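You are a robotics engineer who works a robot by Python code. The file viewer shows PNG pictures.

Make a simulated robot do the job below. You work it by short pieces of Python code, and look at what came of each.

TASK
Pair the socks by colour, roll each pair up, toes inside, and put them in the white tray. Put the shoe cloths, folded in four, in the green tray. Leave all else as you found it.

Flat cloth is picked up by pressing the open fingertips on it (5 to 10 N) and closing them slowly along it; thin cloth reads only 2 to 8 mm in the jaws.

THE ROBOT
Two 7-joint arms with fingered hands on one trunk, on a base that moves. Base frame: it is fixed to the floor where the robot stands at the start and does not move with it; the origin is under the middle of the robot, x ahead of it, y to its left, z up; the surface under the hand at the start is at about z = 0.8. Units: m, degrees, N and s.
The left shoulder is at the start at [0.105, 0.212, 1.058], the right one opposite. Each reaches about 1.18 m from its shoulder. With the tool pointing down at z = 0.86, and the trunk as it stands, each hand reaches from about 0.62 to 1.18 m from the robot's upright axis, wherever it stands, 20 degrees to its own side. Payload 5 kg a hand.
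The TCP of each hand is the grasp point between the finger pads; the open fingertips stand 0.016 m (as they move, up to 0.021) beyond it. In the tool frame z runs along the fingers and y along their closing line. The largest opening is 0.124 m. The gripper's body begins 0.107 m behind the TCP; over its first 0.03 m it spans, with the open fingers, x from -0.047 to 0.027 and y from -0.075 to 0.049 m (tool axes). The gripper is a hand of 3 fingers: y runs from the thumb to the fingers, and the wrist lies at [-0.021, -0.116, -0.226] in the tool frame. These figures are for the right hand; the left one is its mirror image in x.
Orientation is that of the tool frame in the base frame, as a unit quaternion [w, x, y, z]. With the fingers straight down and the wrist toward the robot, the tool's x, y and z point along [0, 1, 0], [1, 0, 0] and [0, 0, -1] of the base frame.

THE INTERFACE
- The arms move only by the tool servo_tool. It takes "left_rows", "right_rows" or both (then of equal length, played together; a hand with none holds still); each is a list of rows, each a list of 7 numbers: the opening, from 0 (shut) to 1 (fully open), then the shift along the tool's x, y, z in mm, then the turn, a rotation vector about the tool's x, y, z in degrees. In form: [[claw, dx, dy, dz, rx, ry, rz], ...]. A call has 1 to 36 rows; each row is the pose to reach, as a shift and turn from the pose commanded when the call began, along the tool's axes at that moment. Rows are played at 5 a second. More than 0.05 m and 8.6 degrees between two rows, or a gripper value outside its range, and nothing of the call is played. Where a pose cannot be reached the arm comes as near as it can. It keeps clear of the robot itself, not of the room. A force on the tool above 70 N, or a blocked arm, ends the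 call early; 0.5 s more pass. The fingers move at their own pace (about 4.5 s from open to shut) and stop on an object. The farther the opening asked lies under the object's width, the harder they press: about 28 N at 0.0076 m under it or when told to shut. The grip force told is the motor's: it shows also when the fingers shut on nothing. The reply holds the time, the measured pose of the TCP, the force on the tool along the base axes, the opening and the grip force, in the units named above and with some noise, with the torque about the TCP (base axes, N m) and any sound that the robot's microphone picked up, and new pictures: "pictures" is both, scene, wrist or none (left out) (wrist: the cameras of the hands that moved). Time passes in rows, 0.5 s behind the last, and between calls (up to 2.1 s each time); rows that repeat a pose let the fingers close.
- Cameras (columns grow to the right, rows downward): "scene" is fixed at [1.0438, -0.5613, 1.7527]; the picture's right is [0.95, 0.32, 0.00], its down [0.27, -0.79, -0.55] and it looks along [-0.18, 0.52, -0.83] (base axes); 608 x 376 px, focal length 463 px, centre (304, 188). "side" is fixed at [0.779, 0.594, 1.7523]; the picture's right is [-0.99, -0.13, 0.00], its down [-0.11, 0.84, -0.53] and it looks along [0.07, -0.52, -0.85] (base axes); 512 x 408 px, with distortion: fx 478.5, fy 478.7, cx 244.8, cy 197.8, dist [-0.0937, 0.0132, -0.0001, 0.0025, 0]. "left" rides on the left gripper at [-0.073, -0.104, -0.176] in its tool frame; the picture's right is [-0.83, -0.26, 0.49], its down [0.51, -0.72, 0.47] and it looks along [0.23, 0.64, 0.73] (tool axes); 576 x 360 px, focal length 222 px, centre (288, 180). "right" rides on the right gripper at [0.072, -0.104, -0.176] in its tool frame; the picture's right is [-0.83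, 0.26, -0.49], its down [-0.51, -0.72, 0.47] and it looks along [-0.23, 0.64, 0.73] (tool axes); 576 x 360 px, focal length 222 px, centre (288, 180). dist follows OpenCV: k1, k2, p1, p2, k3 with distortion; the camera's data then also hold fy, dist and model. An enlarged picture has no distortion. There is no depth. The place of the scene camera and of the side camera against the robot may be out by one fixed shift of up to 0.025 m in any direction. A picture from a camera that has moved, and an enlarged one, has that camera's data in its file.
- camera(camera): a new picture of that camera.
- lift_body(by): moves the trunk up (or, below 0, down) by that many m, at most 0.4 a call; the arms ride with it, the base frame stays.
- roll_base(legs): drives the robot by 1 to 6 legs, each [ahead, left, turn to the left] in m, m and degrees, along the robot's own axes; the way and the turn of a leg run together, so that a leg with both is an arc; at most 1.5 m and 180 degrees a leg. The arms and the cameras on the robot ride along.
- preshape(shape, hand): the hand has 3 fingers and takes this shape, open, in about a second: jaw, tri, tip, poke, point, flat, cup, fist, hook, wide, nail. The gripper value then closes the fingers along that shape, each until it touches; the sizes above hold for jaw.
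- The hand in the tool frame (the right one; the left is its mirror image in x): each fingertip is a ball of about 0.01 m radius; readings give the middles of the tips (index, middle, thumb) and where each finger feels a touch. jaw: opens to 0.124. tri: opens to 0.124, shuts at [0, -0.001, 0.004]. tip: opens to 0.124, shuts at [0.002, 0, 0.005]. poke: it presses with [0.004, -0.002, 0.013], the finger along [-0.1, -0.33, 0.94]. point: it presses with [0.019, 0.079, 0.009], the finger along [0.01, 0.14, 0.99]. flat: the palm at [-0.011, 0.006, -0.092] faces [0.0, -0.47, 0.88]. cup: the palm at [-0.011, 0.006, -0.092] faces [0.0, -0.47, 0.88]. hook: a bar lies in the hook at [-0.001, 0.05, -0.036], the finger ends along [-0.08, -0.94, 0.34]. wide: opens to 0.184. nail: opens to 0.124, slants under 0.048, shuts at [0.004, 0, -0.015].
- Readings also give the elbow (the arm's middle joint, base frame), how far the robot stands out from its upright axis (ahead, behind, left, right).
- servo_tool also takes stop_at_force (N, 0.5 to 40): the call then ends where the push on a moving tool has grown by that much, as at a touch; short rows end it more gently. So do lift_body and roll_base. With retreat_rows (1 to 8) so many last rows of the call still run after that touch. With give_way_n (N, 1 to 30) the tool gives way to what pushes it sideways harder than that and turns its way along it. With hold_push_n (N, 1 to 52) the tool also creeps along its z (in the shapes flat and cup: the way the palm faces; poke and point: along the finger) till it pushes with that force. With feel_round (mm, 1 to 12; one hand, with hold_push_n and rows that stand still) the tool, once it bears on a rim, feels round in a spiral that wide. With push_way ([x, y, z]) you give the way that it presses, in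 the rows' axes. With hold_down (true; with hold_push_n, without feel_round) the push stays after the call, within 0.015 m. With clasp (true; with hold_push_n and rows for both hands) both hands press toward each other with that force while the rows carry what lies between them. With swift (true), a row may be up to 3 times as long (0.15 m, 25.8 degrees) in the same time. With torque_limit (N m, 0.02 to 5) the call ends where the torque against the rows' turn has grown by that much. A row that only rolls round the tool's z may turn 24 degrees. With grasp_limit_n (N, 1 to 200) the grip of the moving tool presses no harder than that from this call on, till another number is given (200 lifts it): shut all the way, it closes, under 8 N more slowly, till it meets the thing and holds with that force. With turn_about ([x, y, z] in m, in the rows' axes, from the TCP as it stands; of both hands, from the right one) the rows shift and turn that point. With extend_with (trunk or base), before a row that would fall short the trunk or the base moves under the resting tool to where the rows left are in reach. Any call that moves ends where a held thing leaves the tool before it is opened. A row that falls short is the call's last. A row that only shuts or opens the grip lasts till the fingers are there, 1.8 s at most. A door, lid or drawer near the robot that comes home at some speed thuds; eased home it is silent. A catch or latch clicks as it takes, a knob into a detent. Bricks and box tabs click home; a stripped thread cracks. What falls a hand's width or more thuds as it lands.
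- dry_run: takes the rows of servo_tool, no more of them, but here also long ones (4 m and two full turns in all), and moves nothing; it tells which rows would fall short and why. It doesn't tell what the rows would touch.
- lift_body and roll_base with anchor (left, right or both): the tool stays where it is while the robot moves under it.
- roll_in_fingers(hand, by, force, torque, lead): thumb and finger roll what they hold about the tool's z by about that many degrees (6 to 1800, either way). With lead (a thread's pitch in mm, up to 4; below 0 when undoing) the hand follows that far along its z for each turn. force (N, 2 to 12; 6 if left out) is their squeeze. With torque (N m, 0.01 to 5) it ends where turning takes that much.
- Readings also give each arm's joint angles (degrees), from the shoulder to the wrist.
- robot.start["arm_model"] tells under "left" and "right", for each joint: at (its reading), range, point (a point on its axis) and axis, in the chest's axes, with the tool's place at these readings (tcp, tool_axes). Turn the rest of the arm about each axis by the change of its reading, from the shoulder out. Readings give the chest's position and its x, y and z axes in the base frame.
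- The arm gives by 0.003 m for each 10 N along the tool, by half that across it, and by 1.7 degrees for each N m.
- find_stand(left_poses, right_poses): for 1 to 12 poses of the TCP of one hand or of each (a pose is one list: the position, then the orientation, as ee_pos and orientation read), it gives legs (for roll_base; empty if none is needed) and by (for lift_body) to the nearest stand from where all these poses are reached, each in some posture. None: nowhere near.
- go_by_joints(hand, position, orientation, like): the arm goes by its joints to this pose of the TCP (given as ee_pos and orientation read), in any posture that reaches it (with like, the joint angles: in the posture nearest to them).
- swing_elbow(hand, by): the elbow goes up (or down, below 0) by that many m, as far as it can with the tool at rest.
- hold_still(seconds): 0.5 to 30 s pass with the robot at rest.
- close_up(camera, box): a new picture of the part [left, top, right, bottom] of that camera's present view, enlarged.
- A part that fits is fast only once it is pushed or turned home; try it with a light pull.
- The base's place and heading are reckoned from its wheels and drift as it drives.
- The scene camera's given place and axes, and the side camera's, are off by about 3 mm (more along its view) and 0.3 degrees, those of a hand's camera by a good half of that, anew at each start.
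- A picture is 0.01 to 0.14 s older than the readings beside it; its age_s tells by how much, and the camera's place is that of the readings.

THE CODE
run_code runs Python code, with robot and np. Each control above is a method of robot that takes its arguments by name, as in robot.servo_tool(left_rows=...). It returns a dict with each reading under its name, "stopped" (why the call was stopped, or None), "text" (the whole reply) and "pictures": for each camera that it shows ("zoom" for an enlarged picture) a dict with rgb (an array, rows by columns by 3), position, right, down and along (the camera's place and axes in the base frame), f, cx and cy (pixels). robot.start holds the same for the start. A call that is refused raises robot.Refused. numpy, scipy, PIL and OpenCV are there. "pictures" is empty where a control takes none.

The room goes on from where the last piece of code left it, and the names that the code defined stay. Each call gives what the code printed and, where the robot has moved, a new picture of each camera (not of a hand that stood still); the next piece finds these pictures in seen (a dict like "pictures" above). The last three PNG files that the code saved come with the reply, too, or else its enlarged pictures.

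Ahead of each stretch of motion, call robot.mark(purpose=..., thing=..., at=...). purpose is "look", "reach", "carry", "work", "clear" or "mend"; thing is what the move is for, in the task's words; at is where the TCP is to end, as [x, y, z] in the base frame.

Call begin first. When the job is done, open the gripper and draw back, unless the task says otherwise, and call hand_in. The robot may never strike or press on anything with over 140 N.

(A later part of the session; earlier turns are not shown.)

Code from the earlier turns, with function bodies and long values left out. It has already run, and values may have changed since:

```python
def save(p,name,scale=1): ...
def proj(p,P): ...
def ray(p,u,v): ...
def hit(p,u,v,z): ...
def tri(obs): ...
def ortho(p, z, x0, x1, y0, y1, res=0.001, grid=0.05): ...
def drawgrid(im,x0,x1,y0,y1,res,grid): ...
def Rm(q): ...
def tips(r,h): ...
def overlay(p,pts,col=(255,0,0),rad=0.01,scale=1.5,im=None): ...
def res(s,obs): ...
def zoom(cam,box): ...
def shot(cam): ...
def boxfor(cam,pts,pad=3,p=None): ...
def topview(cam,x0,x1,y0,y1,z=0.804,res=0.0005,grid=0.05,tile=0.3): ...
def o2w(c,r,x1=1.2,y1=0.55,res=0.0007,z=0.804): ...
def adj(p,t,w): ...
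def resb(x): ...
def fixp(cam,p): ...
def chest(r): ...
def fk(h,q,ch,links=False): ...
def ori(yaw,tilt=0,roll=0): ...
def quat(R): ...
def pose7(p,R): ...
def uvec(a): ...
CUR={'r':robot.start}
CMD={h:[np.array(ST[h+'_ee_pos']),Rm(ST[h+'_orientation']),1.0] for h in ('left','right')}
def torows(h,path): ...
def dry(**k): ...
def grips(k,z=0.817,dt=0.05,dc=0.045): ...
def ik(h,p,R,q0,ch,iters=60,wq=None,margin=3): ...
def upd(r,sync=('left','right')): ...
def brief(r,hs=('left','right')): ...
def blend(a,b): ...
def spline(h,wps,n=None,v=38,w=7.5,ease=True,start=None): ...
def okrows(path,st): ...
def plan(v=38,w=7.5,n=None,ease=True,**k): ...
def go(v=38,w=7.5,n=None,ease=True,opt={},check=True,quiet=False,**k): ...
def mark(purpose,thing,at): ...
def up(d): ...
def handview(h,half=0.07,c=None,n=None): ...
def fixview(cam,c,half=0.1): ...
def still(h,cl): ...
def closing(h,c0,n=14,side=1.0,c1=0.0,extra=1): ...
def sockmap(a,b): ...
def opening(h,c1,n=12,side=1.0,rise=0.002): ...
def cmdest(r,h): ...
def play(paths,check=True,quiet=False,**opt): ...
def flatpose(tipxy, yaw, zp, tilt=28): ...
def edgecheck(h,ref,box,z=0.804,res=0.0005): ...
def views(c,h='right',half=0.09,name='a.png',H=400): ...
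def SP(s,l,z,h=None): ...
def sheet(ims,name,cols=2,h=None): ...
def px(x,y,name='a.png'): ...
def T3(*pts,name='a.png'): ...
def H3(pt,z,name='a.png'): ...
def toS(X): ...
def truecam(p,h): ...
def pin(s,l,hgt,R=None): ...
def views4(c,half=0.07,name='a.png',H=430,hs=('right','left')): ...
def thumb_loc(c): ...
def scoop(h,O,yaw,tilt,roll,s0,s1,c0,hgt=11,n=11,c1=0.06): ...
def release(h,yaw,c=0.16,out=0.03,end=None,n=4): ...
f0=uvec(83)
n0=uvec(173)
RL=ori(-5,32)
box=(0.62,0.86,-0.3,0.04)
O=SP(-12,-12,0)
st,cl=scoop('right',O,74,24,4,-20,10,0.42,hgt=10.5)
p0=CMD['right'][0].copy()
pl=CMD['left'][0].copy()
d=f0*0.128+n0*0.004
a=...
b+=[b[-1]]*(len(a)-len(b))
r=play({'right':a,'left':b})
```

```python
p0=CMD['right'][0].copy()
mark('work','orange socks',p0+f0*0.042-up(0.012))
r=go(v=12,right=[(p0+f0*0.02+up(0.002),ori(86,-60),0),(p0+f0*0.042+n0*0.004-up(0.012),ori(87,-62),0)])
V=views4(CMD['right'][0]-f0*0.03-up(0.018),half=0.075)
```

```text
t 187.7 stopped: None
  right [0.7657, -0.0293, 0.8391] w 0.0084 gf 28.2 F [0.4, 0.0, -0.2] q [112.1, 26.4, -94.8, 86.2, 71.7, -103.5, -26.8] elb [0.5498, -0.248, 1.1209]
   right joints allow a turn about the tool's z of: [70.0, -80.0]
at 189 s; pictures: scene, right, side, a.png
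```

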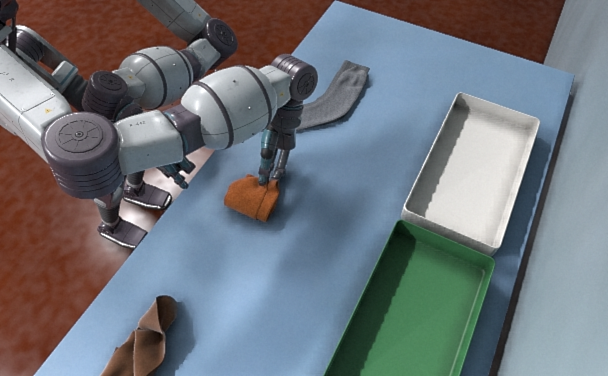

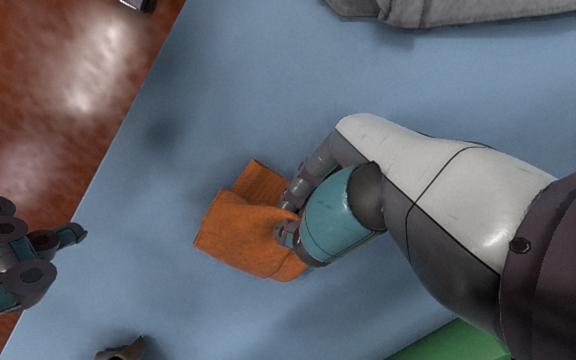

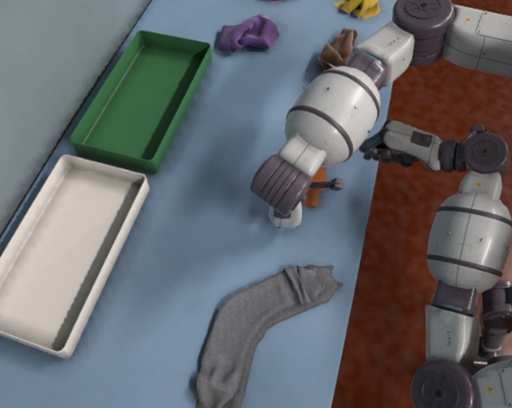

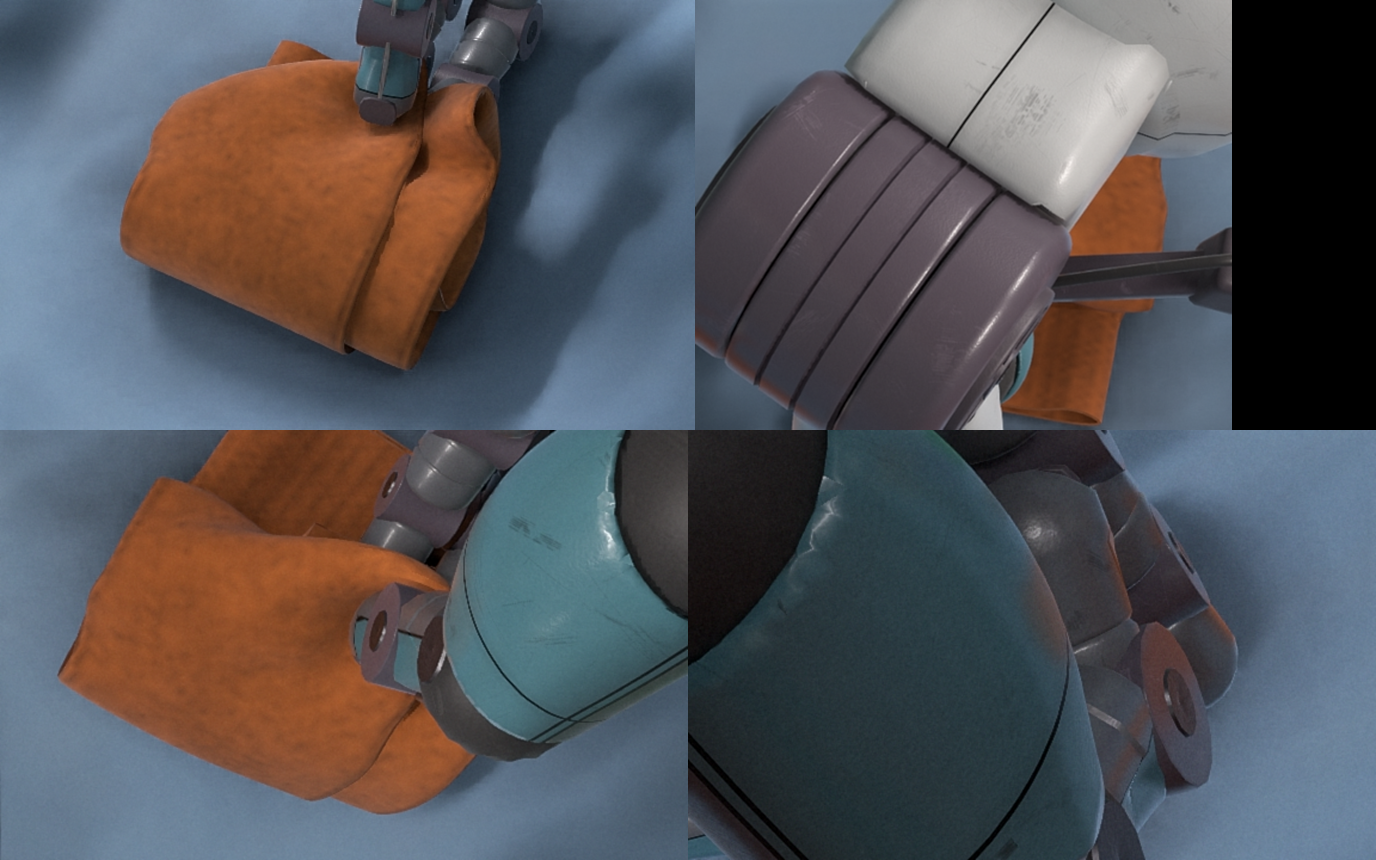

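```python
p1=CMD['right'][0].copy()
mark('clear','orange socks',p1+f0*0.03+up(0.08))
a=release('right',86,c=0.17,out=0.028,end=[(p1+f0*0.045+up(0.05),ori(84,-40),0.35),(p1+f0*0.02+up(0.095),ori(78,-5),0.5)])
r=play({'right':a})
V=views4(np.array([0.75,-0.055,0.825]),half=0.075)
```

```text
t 192.2 stopped: None
  right [0.7677, -0.009, 0.9339] w 0.0583 gf 0.0 F [0.1, 0.1, -0.2] q [103.2, 48.0, -68.4, 97.9, 96.3, -72.4, -32.3] elb [0.444, -0.4011, 1.1001]
   right joints allow a turn about the tool's z of: [190.0, -150.0]
at 192 s; pictures: scene, right, side, a.png
```

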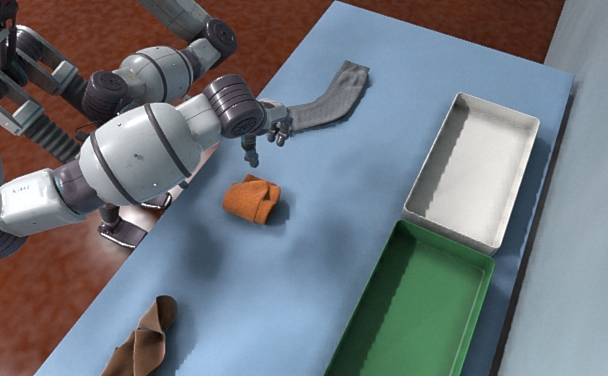

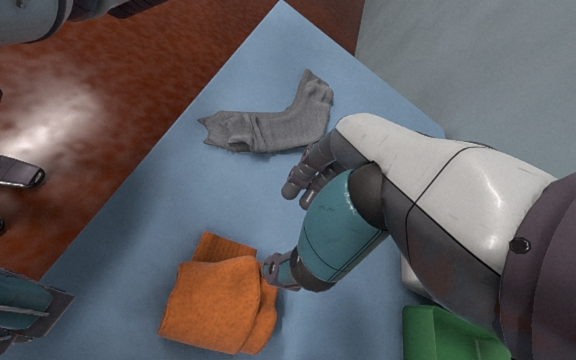

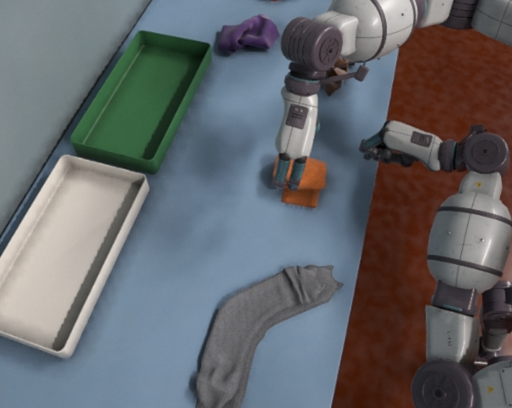

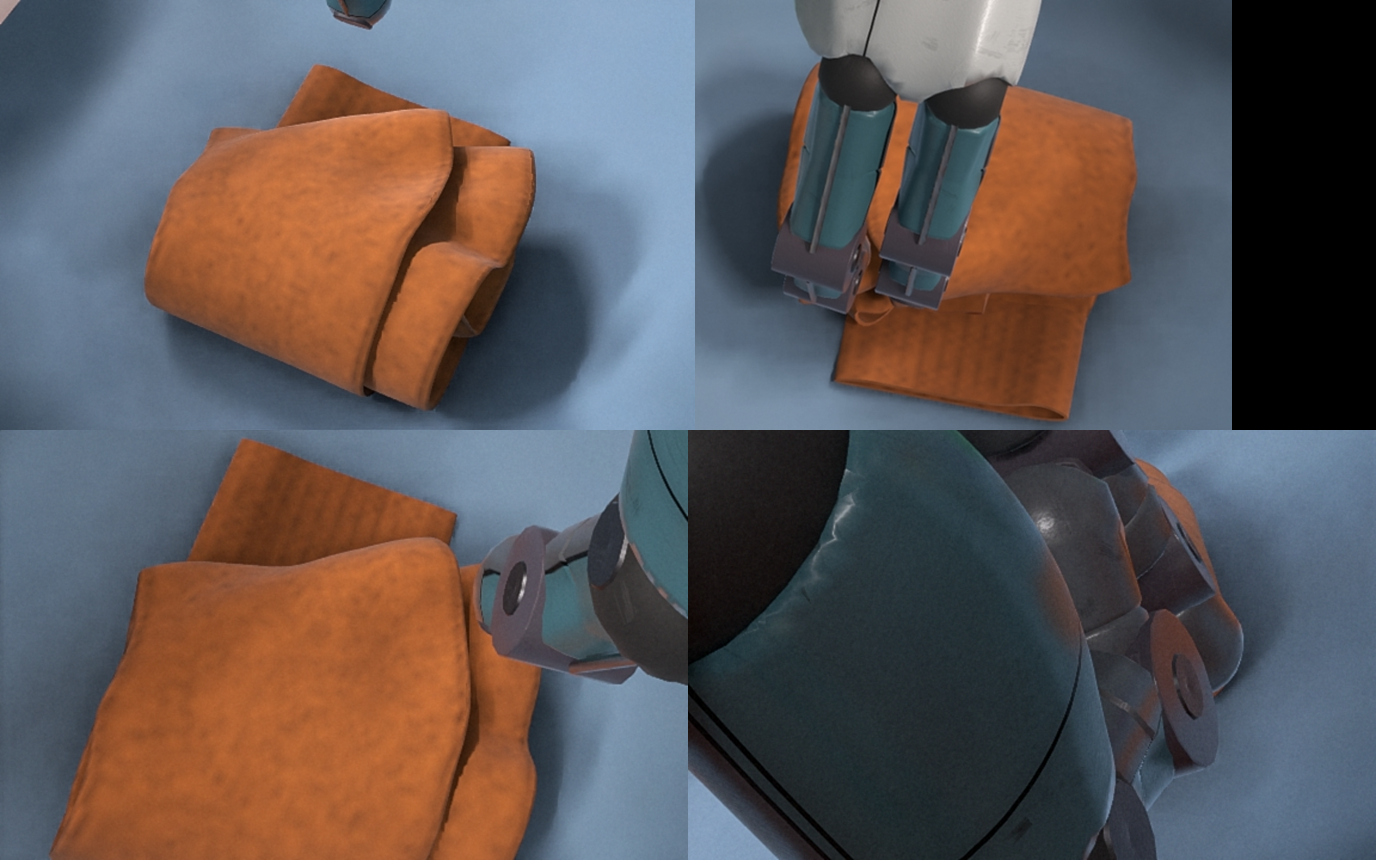

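```python
p=seen['right']; print('floor corner',hit(p,283,85,0) , hit(p,365,55,0))
mark('reach','grey socks',[0.68,0.175,0.815])
r=upd(robot.roll_base(legs=[[0.03,0.345,0]])); brief(r); print(r['robot x, y, heading'])
box=(0.6,0.95,0.1,0.52)
T1=topview('scene',*box,z=0.806,grid=0)
sheet([drawgrid(T1,*box,0.0005,0.05),edgecheck('right',T1,box,z=0.802)],'a.png',h=700)
```

```text
floor corner [1.00943805 1.49746108 0.        ] [1.99487115 2.87104422 0.        ]
t 195.8 stopped: None
  left [0.6358, 0.2437, 0.8715] w 0.0 gf 0.0 F [0.3, -0.3, -0.1] q [73.2, 7.6, -77.5, 121.3, -17.7, -94.3, 64.6] elb [0.4709, 0.729, 0.844]
  right [0.7978, 0.3347, 0.9335] w 0.0589 gf 0.0 F [-0.1, 0.1, 0.1] q [103.2, 48.0, -68.4, 97.9, 96.2, -72.4, -32.3] elb [0.473, -0.057, 1.0999]
[0.059, 0.4907, -0.1]
at 196 s; pictures: scene, right, left, side, a.png
```

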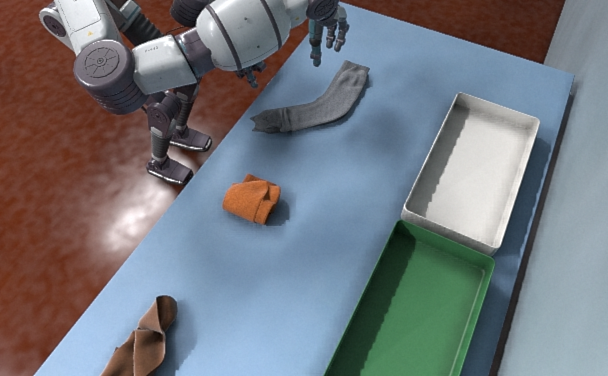

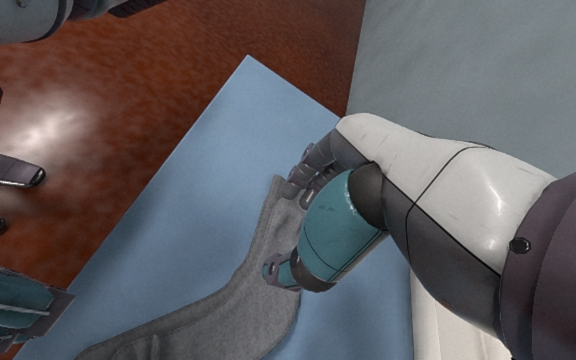

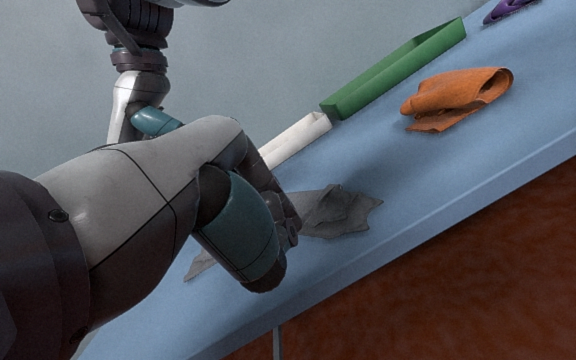

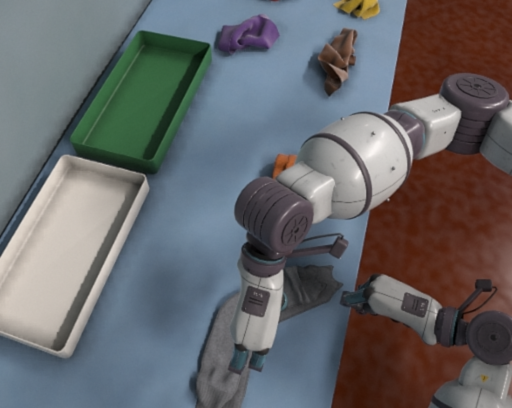

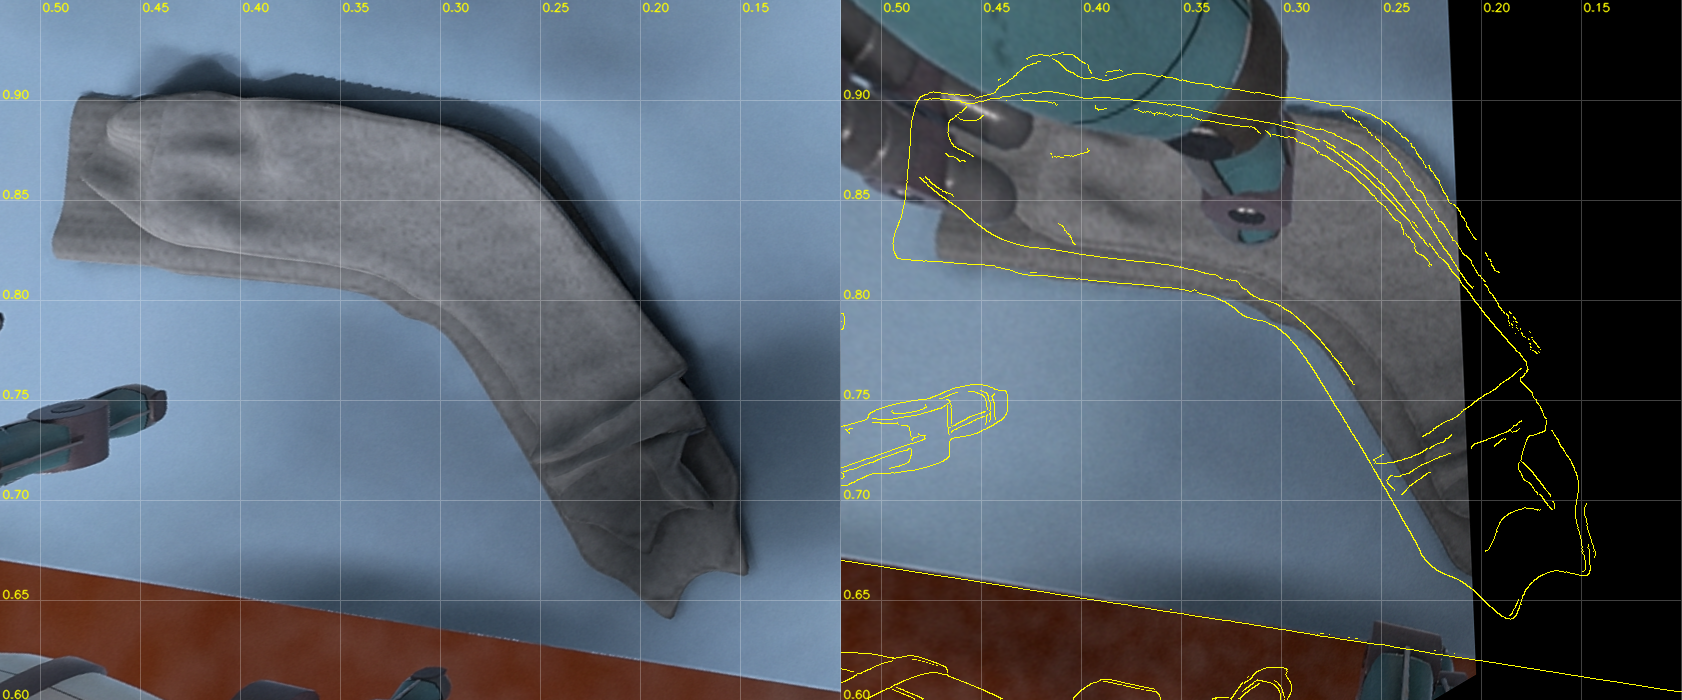

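```python
V=[fixview('scene',[0.68,0.18,0.805],0.06),fixview('side',[0.68,0.18,0.805],0.06),zoom('left',[290,170,400,250]),zoom('left',[390,55,530,145])]
sheet(V,'a.png',h=430)
```

```text
at 196 s; pictures: a.png
```

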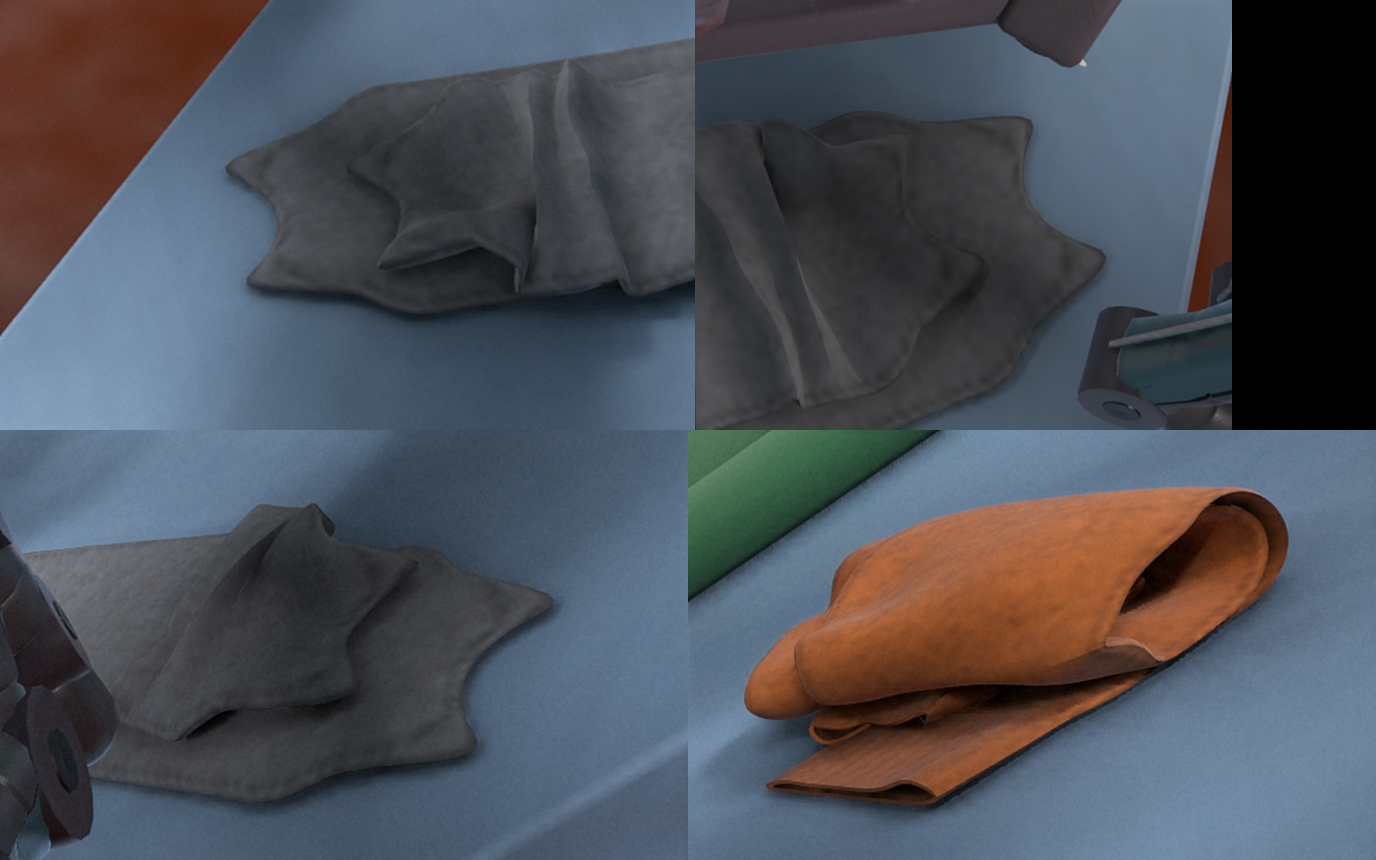

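```python
for a,b,c in (((227,168),(1105,258),(474,750)),((247,283),(1030,120),(552,600)),((350,170),(985,260),(352,697)),((380,266),(905,138),(415,563))):
    X,e=T3(a,b); Y=H3(c,X[2]-0.003); print(X,e,Y,(Y-X).round(4))
p=zoom('right',[60,280,260,360]); p2=zoom('right',[230,150,330,290]); sheet([p,p2],'a.png',h=400)
```

```text
[0.6396 0.1873 0.803 ] [0.0003 0.0003] [0.6512 0.176  0.8   ] [ 0.0116 -0.0113 -0.003 ]
[0.6621 0.1484 0.8039] [0.0001 0.0001] [0.6747 0.1372 0.8009] [ 0.0126 -0.0112 -0.003 ]
[0.6742 0.1944 0.807 ] [0.001 0.001] [0.6859 0.1862 0.804 ] [ 0.0117 -0.0082 -0.003 ]
[0.6977 0.1615 0.8097] [0.0002 0.0002] [0.7123 0.1498 0.8067] [ 0.0146 -0.0117 -0.003 ]
at 196 s; pictures: a.png
```

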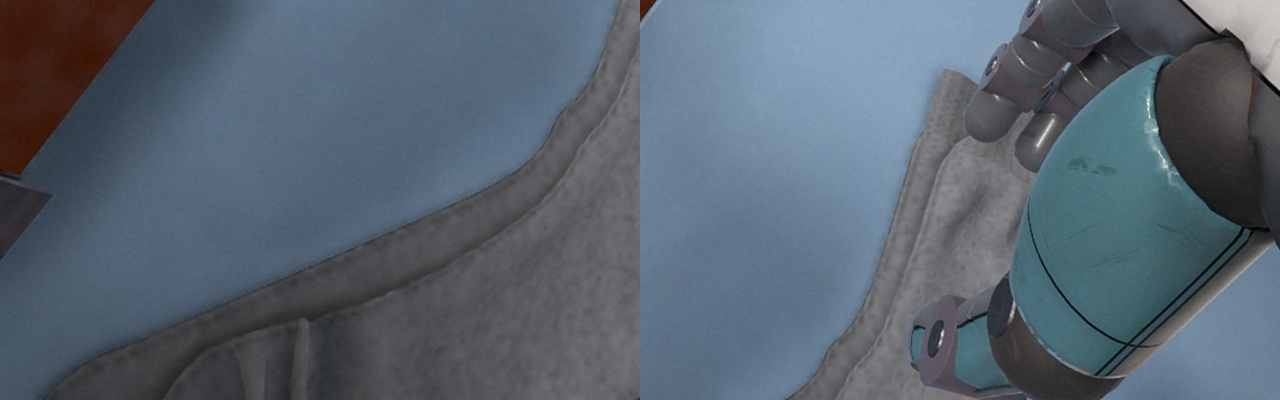

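```python
OFF={'right':np.array([0.003,-0.014,-0.004]),'left':np.array([0.008,-0.009,0.0])}
toe=np.array([0.651,0.168,0]); f0=uvec(29.5); n0=uvec(119.5)
p=SP(27,0,0.832,'right')
mark('reach','grey socks',p-up(0.018))
r=go(v=32,right=[(p+up(0.06)+f0*0.03,ori(38),0.3),(p,ori(29.5),0.22)],left=[(SP(110,115,0.868,'left'),ori(-38,32),1.0)])
V=[fixview('scene',[0.68,0.18,0.805],0.06),fixview('side',[0.68,0.18,0.805],0.06),handview('right',0.06,c=SP(30,0,0.8)),handview('left',0.06,c=SP(30,0,0.8))]
for i,h in ((2,'right'),(3,'left')):
    V[i]=dict(V[i]); V[i]['rgb']=overlay(V[i],[np.array([0.6396,0.1873,0.803])+OFF[h],np.array([0.6621,0.1484,0.8039])+OFF[h]],rad=0.003,scale=1)
sheet(V,'a.png',h=380)
```

```text
t 198.2 stopped: None
  right [0.6771, 0.1669, 0.8276] w 0.0285 gf 0.1 F [0.2, -0.1, 0.4] q [84.6, 78.9, -69.2, 123.0, 64.5, -45.8, 20.0] elb [0.2489, -0.1861, 1.128]
  left [0.6979, 0.313, 0.8686] w 0.0 gf 0.1 F [0.1, -0.9, -0.3] q [79.0, 27.7, -73.5, 123.2, 2.5, -59.0, 56.6] elb [0.4769, 0.8919, 0.907]
   left joints allow a turn about the tool's z of: [330.0, -110.0] | right joints allow a turn about the tool's z of: [140.0, -200.0]
at 198 s; pictures: scene, right, left, side, a.png
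```

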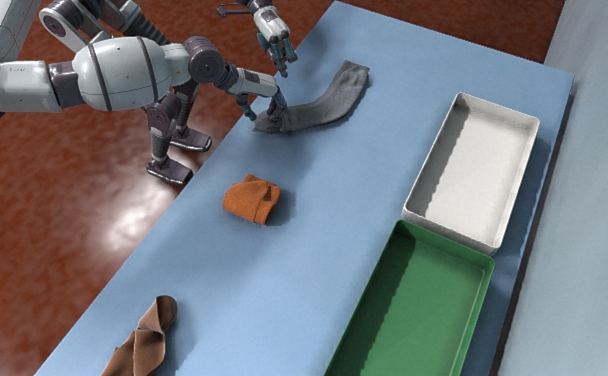

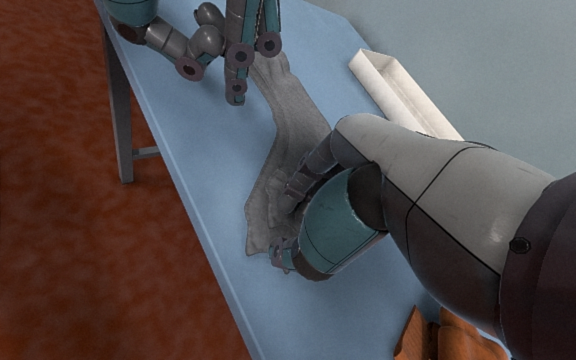

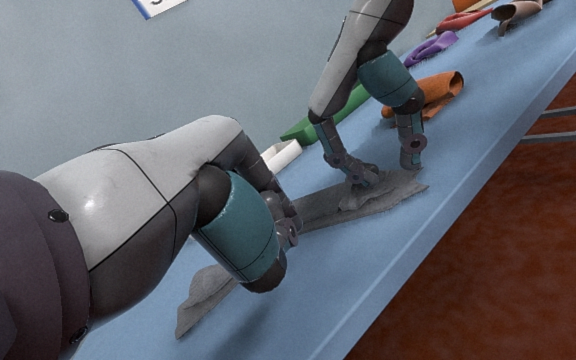

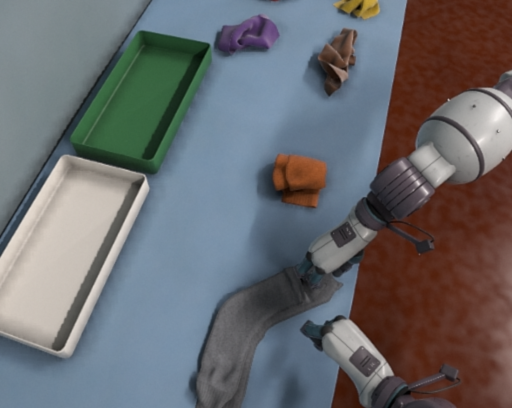

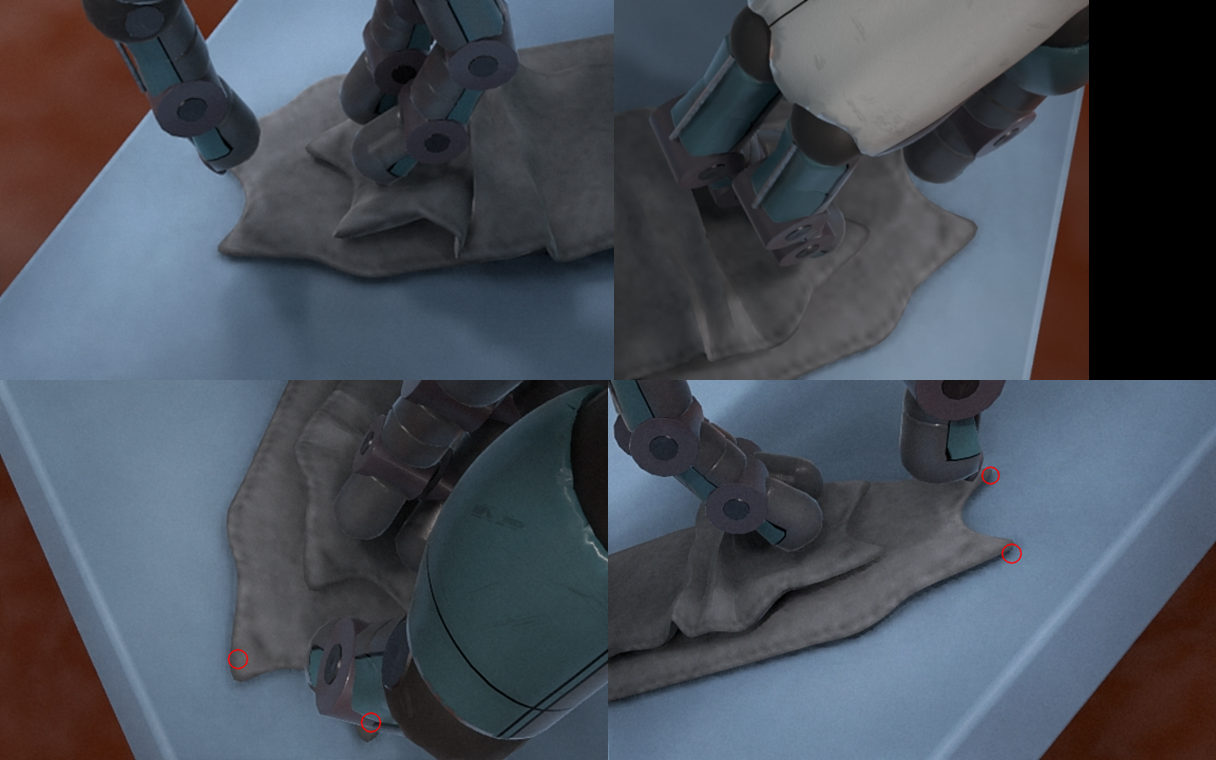

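```python
OFF['right']=np.array([0.0,-0.015,-0.004])
p=SP(27,0,0.820,'right')
r=go(n=2,ease=False,right=[(p,ori(29.5),0.22)],quiet=True)
r=play({'right':still('right',[0.22]*3)+closing('right',0.22,n=8)},check=False,hold_push_n=5)
p0=np.array(r['right_ee_pos']); y=29.5
mark('work','grey socks',p0+f0*0.118+up(0.022))
r=go(v=15,w=6.5,right=[(p0+f0*0.006+up(0.027),ori(y,-8),0),(p0+f0*0.045+up(0.058),ori(y,-22),0),(p0+f0*0.092+up(0.05),ori(y,-40),0),(p0+f0*0.118+up(0.024),ori(y,-52),0)])
V=views4(SP(125,0,0.815))
```

```text
t 202.5 stopped: None
  right [0.6841, 0.1715, 0.8137] w 0.0 gf 27.9 F [0.9, -1.0, 4.8] q [83.5, 77.4, -69.3, 121.8, 62.9, -45.3, 20.4] elb [0.258, -0.1821, 1.118]
   left_mean force: [0.22, -0.77, -0.21] | right_mean force: [0.57, -0.91, 4.97] | right joints allow a turn about the tool's z of: [140.0, -200.0]
t 205.6 stopped: None
  right [0.7859, 0.2296, 0.8375] w 0.0 gf 3.2 F [-0.5, -0.1, 0.1] q [103.5, 37.9, -77.2, 78.6, 78.9, -103.9, 10.1] elb [0.5238, 0.0111, 1.0811]
   right joints allow a turn about the tool's z of: [110.0, -70.0]
at 206 s; pictures: scene, right, side, a.png
```

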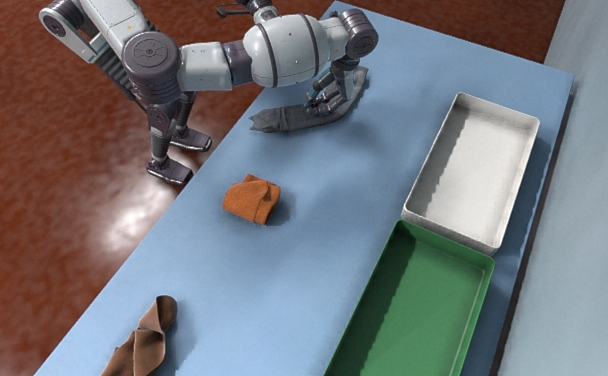

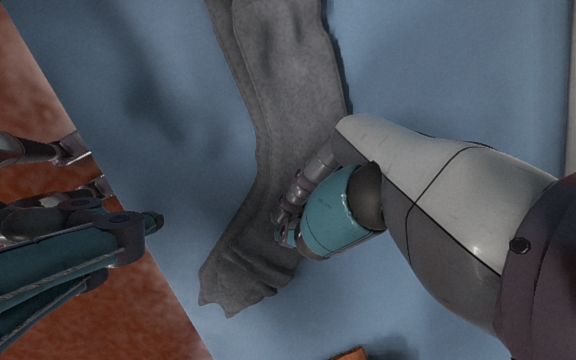

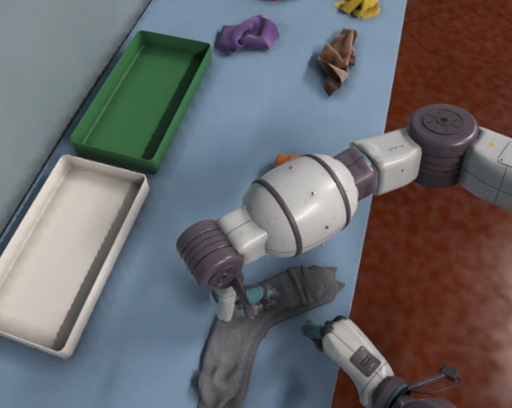

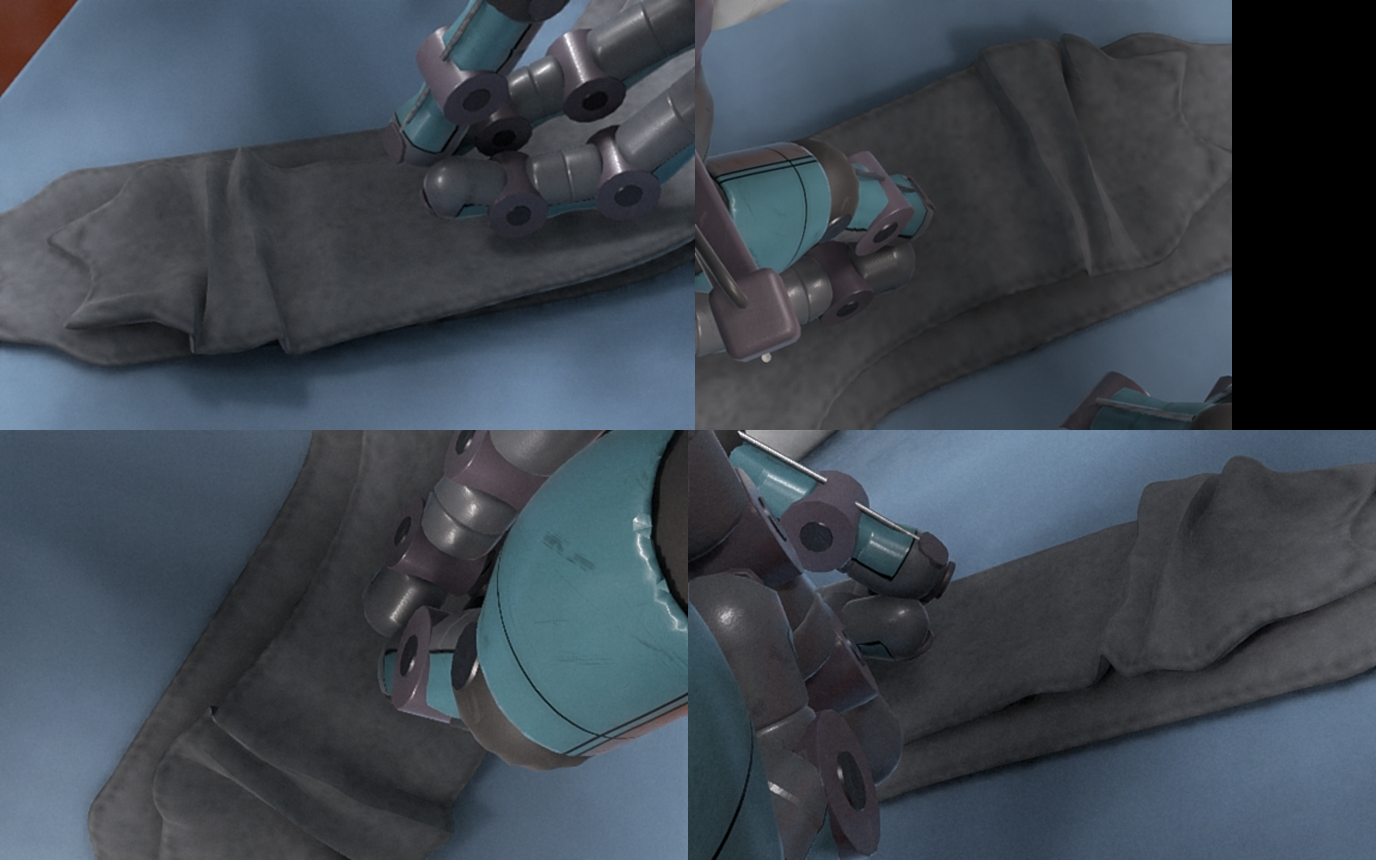

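```python
p=SP(42,0,0.821,'right')
mark('mend','grey socks',p-up(0.006))
r=go(v=26,right=[(SP(110,0,0.862,'right'),ori(y,-25),0.15),(p+up(0.025),ori(y,2),0.26),(p,ori(y,3),0.26)],quiet=True)
r=play({'right':still('right',[0.26]*3)+closing('right',0.26,n=9)},check=False,hold_push_n=6)
V=views4(SP(45,0,0.812),half=0.055,H=380)
```

```text
t 211.5 stopped: None
  right [0.6998, 0.1799, 0.8115] w 0.0074 gf 28.0 F [0.3, -1.2, 7.4] q [79.8, 76.0, -65.9, 120.9, 59.9, -42.7, 21.3] elb [0.2609, -0.1789, 1.106]
   left_mean force: [0.31, -0.45, -0.11] | right_mean force: [-0.53, -0.74, 6.22] | right joints allow a turn about the tool's z of: [140.0, -200.0]
at 211 s; pictures: scene, right, side, a.png
```

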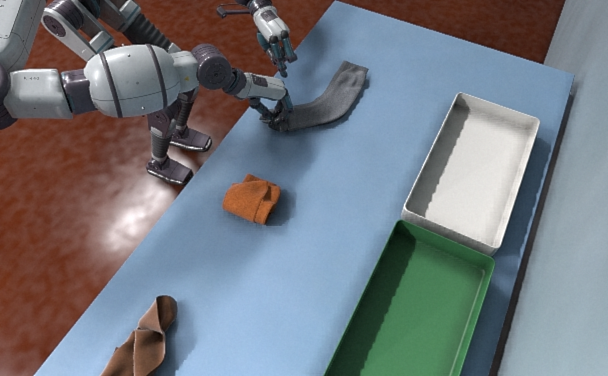

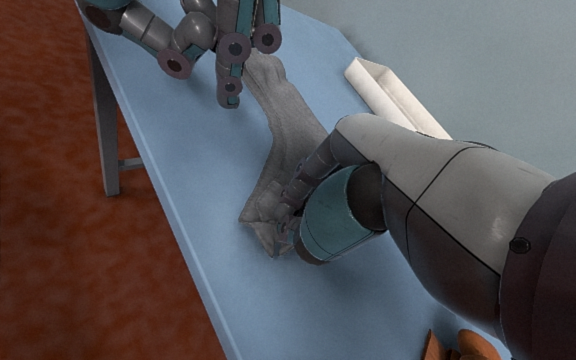

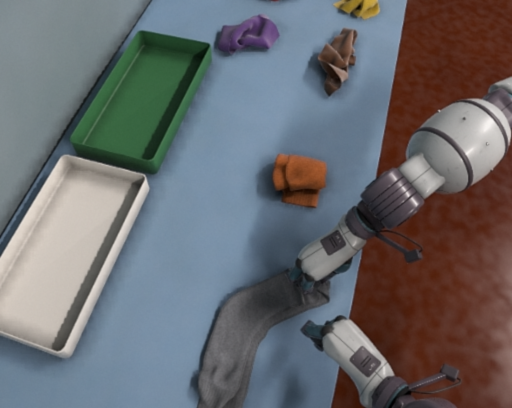

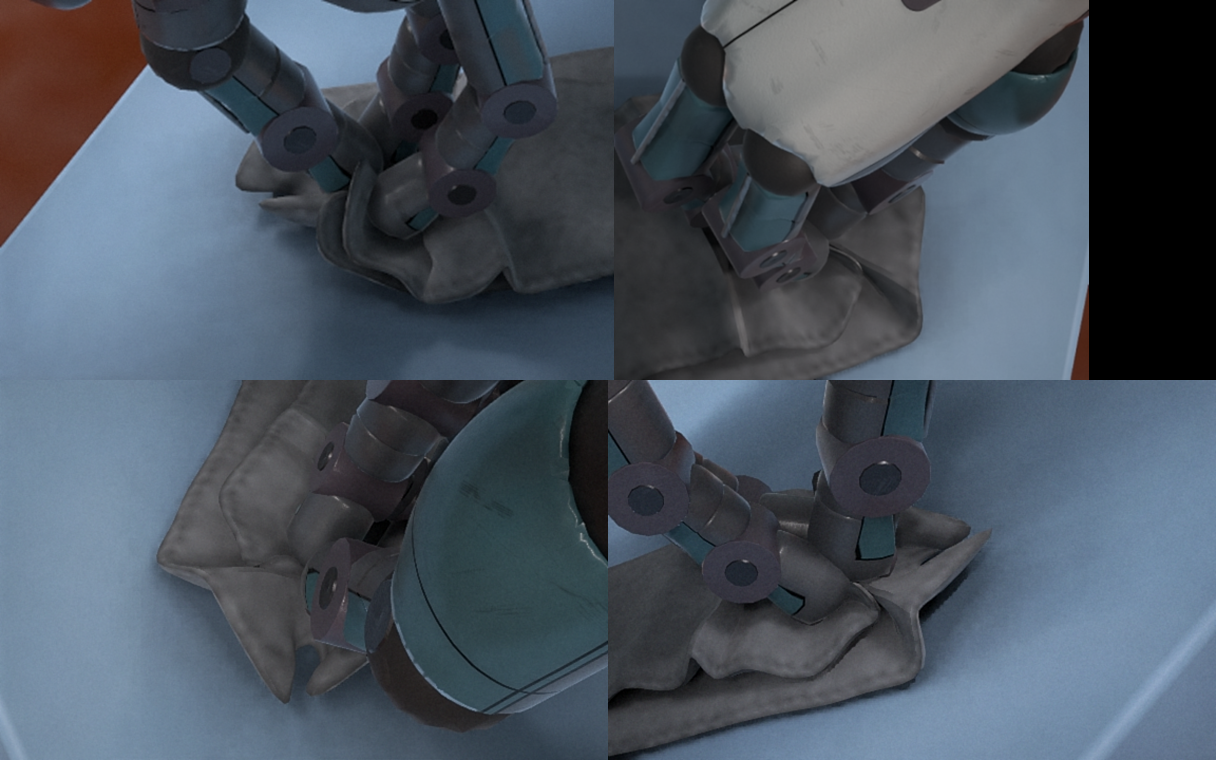

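```python
p0=np.array(CUR['r']['right_ee_pos'])
mark('work','grey socks',p0+f0*0.098+up(0.022))
r=go(v=15,w=6.5,right=[(p0+f0*0.006+up(0.026),ori(y,-8),0),(p0+f0*0.04+up(0.05),ori(y,-25),0),(p0+f0*0.078+up(0.042),ori(y,-42),0),(p0+f0*0.1+up(0.023),ori(y,-54),0)])
V=views4(SP(135,0,0.815),half=0.06,H=380)
```

```text
t 214.3 stopped: None
  right [0.7872, 0.2293, 0.8341] w 0.0047 gf 27.6 F [0.1, 0.4, 0.2] q [102.6, 36.4, -76.0, 76.2, 78.2, -106.3, 9.2] elb [0.5289, 0.021, 1.0729]
   right joints allow a turn about the tool's z of: [110.0, -70.0]
at 214 s; pictures: scene, right, side, a.png
```

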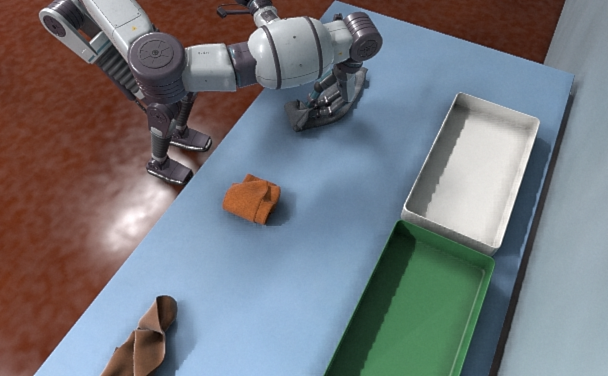

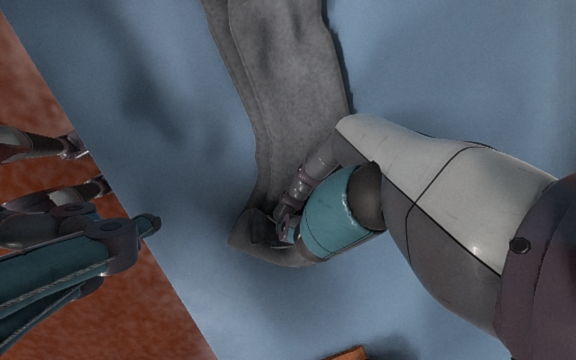

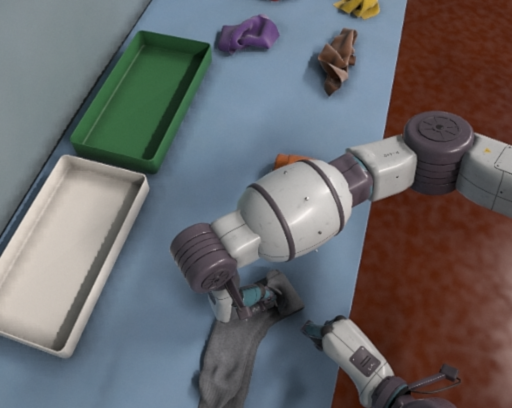

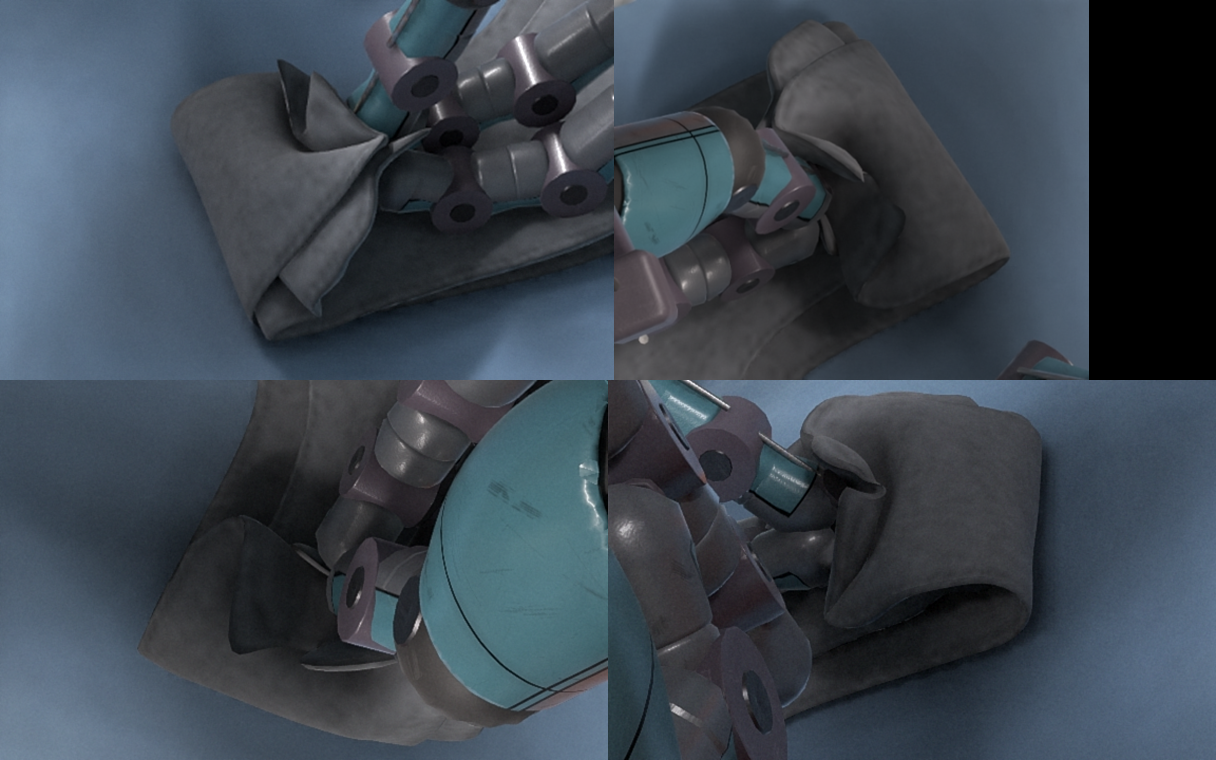

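```python
p1=CMD['right'][0].copy()
a=release('right',y,c=0.15,out=0.032,end=[(p1+f0*0.05+up(0.05),ori(y,-35),0.3),(p1-f0*0.005+up(0.06),ori(y,6),0.36)])
r=play({'right':a})
V=views4(SP(140,0,0.815),half=0.065)
```

```text
t 218.2 stopped: None
  right [0.782, 0.2265, 0.8934] w 0.044 gf 0.0 F [-0.1, -0.3, 0.0] q [88.8, 66.5, -62.6, 115.0, 64.6, -52.0, 19.9] elb [0.3359, -0.149, 1.0889]
   right joints allow a turn about the tool's z of: [140.0, -190.0]
at 218 s; pictures: scene, right, side, a.png
```

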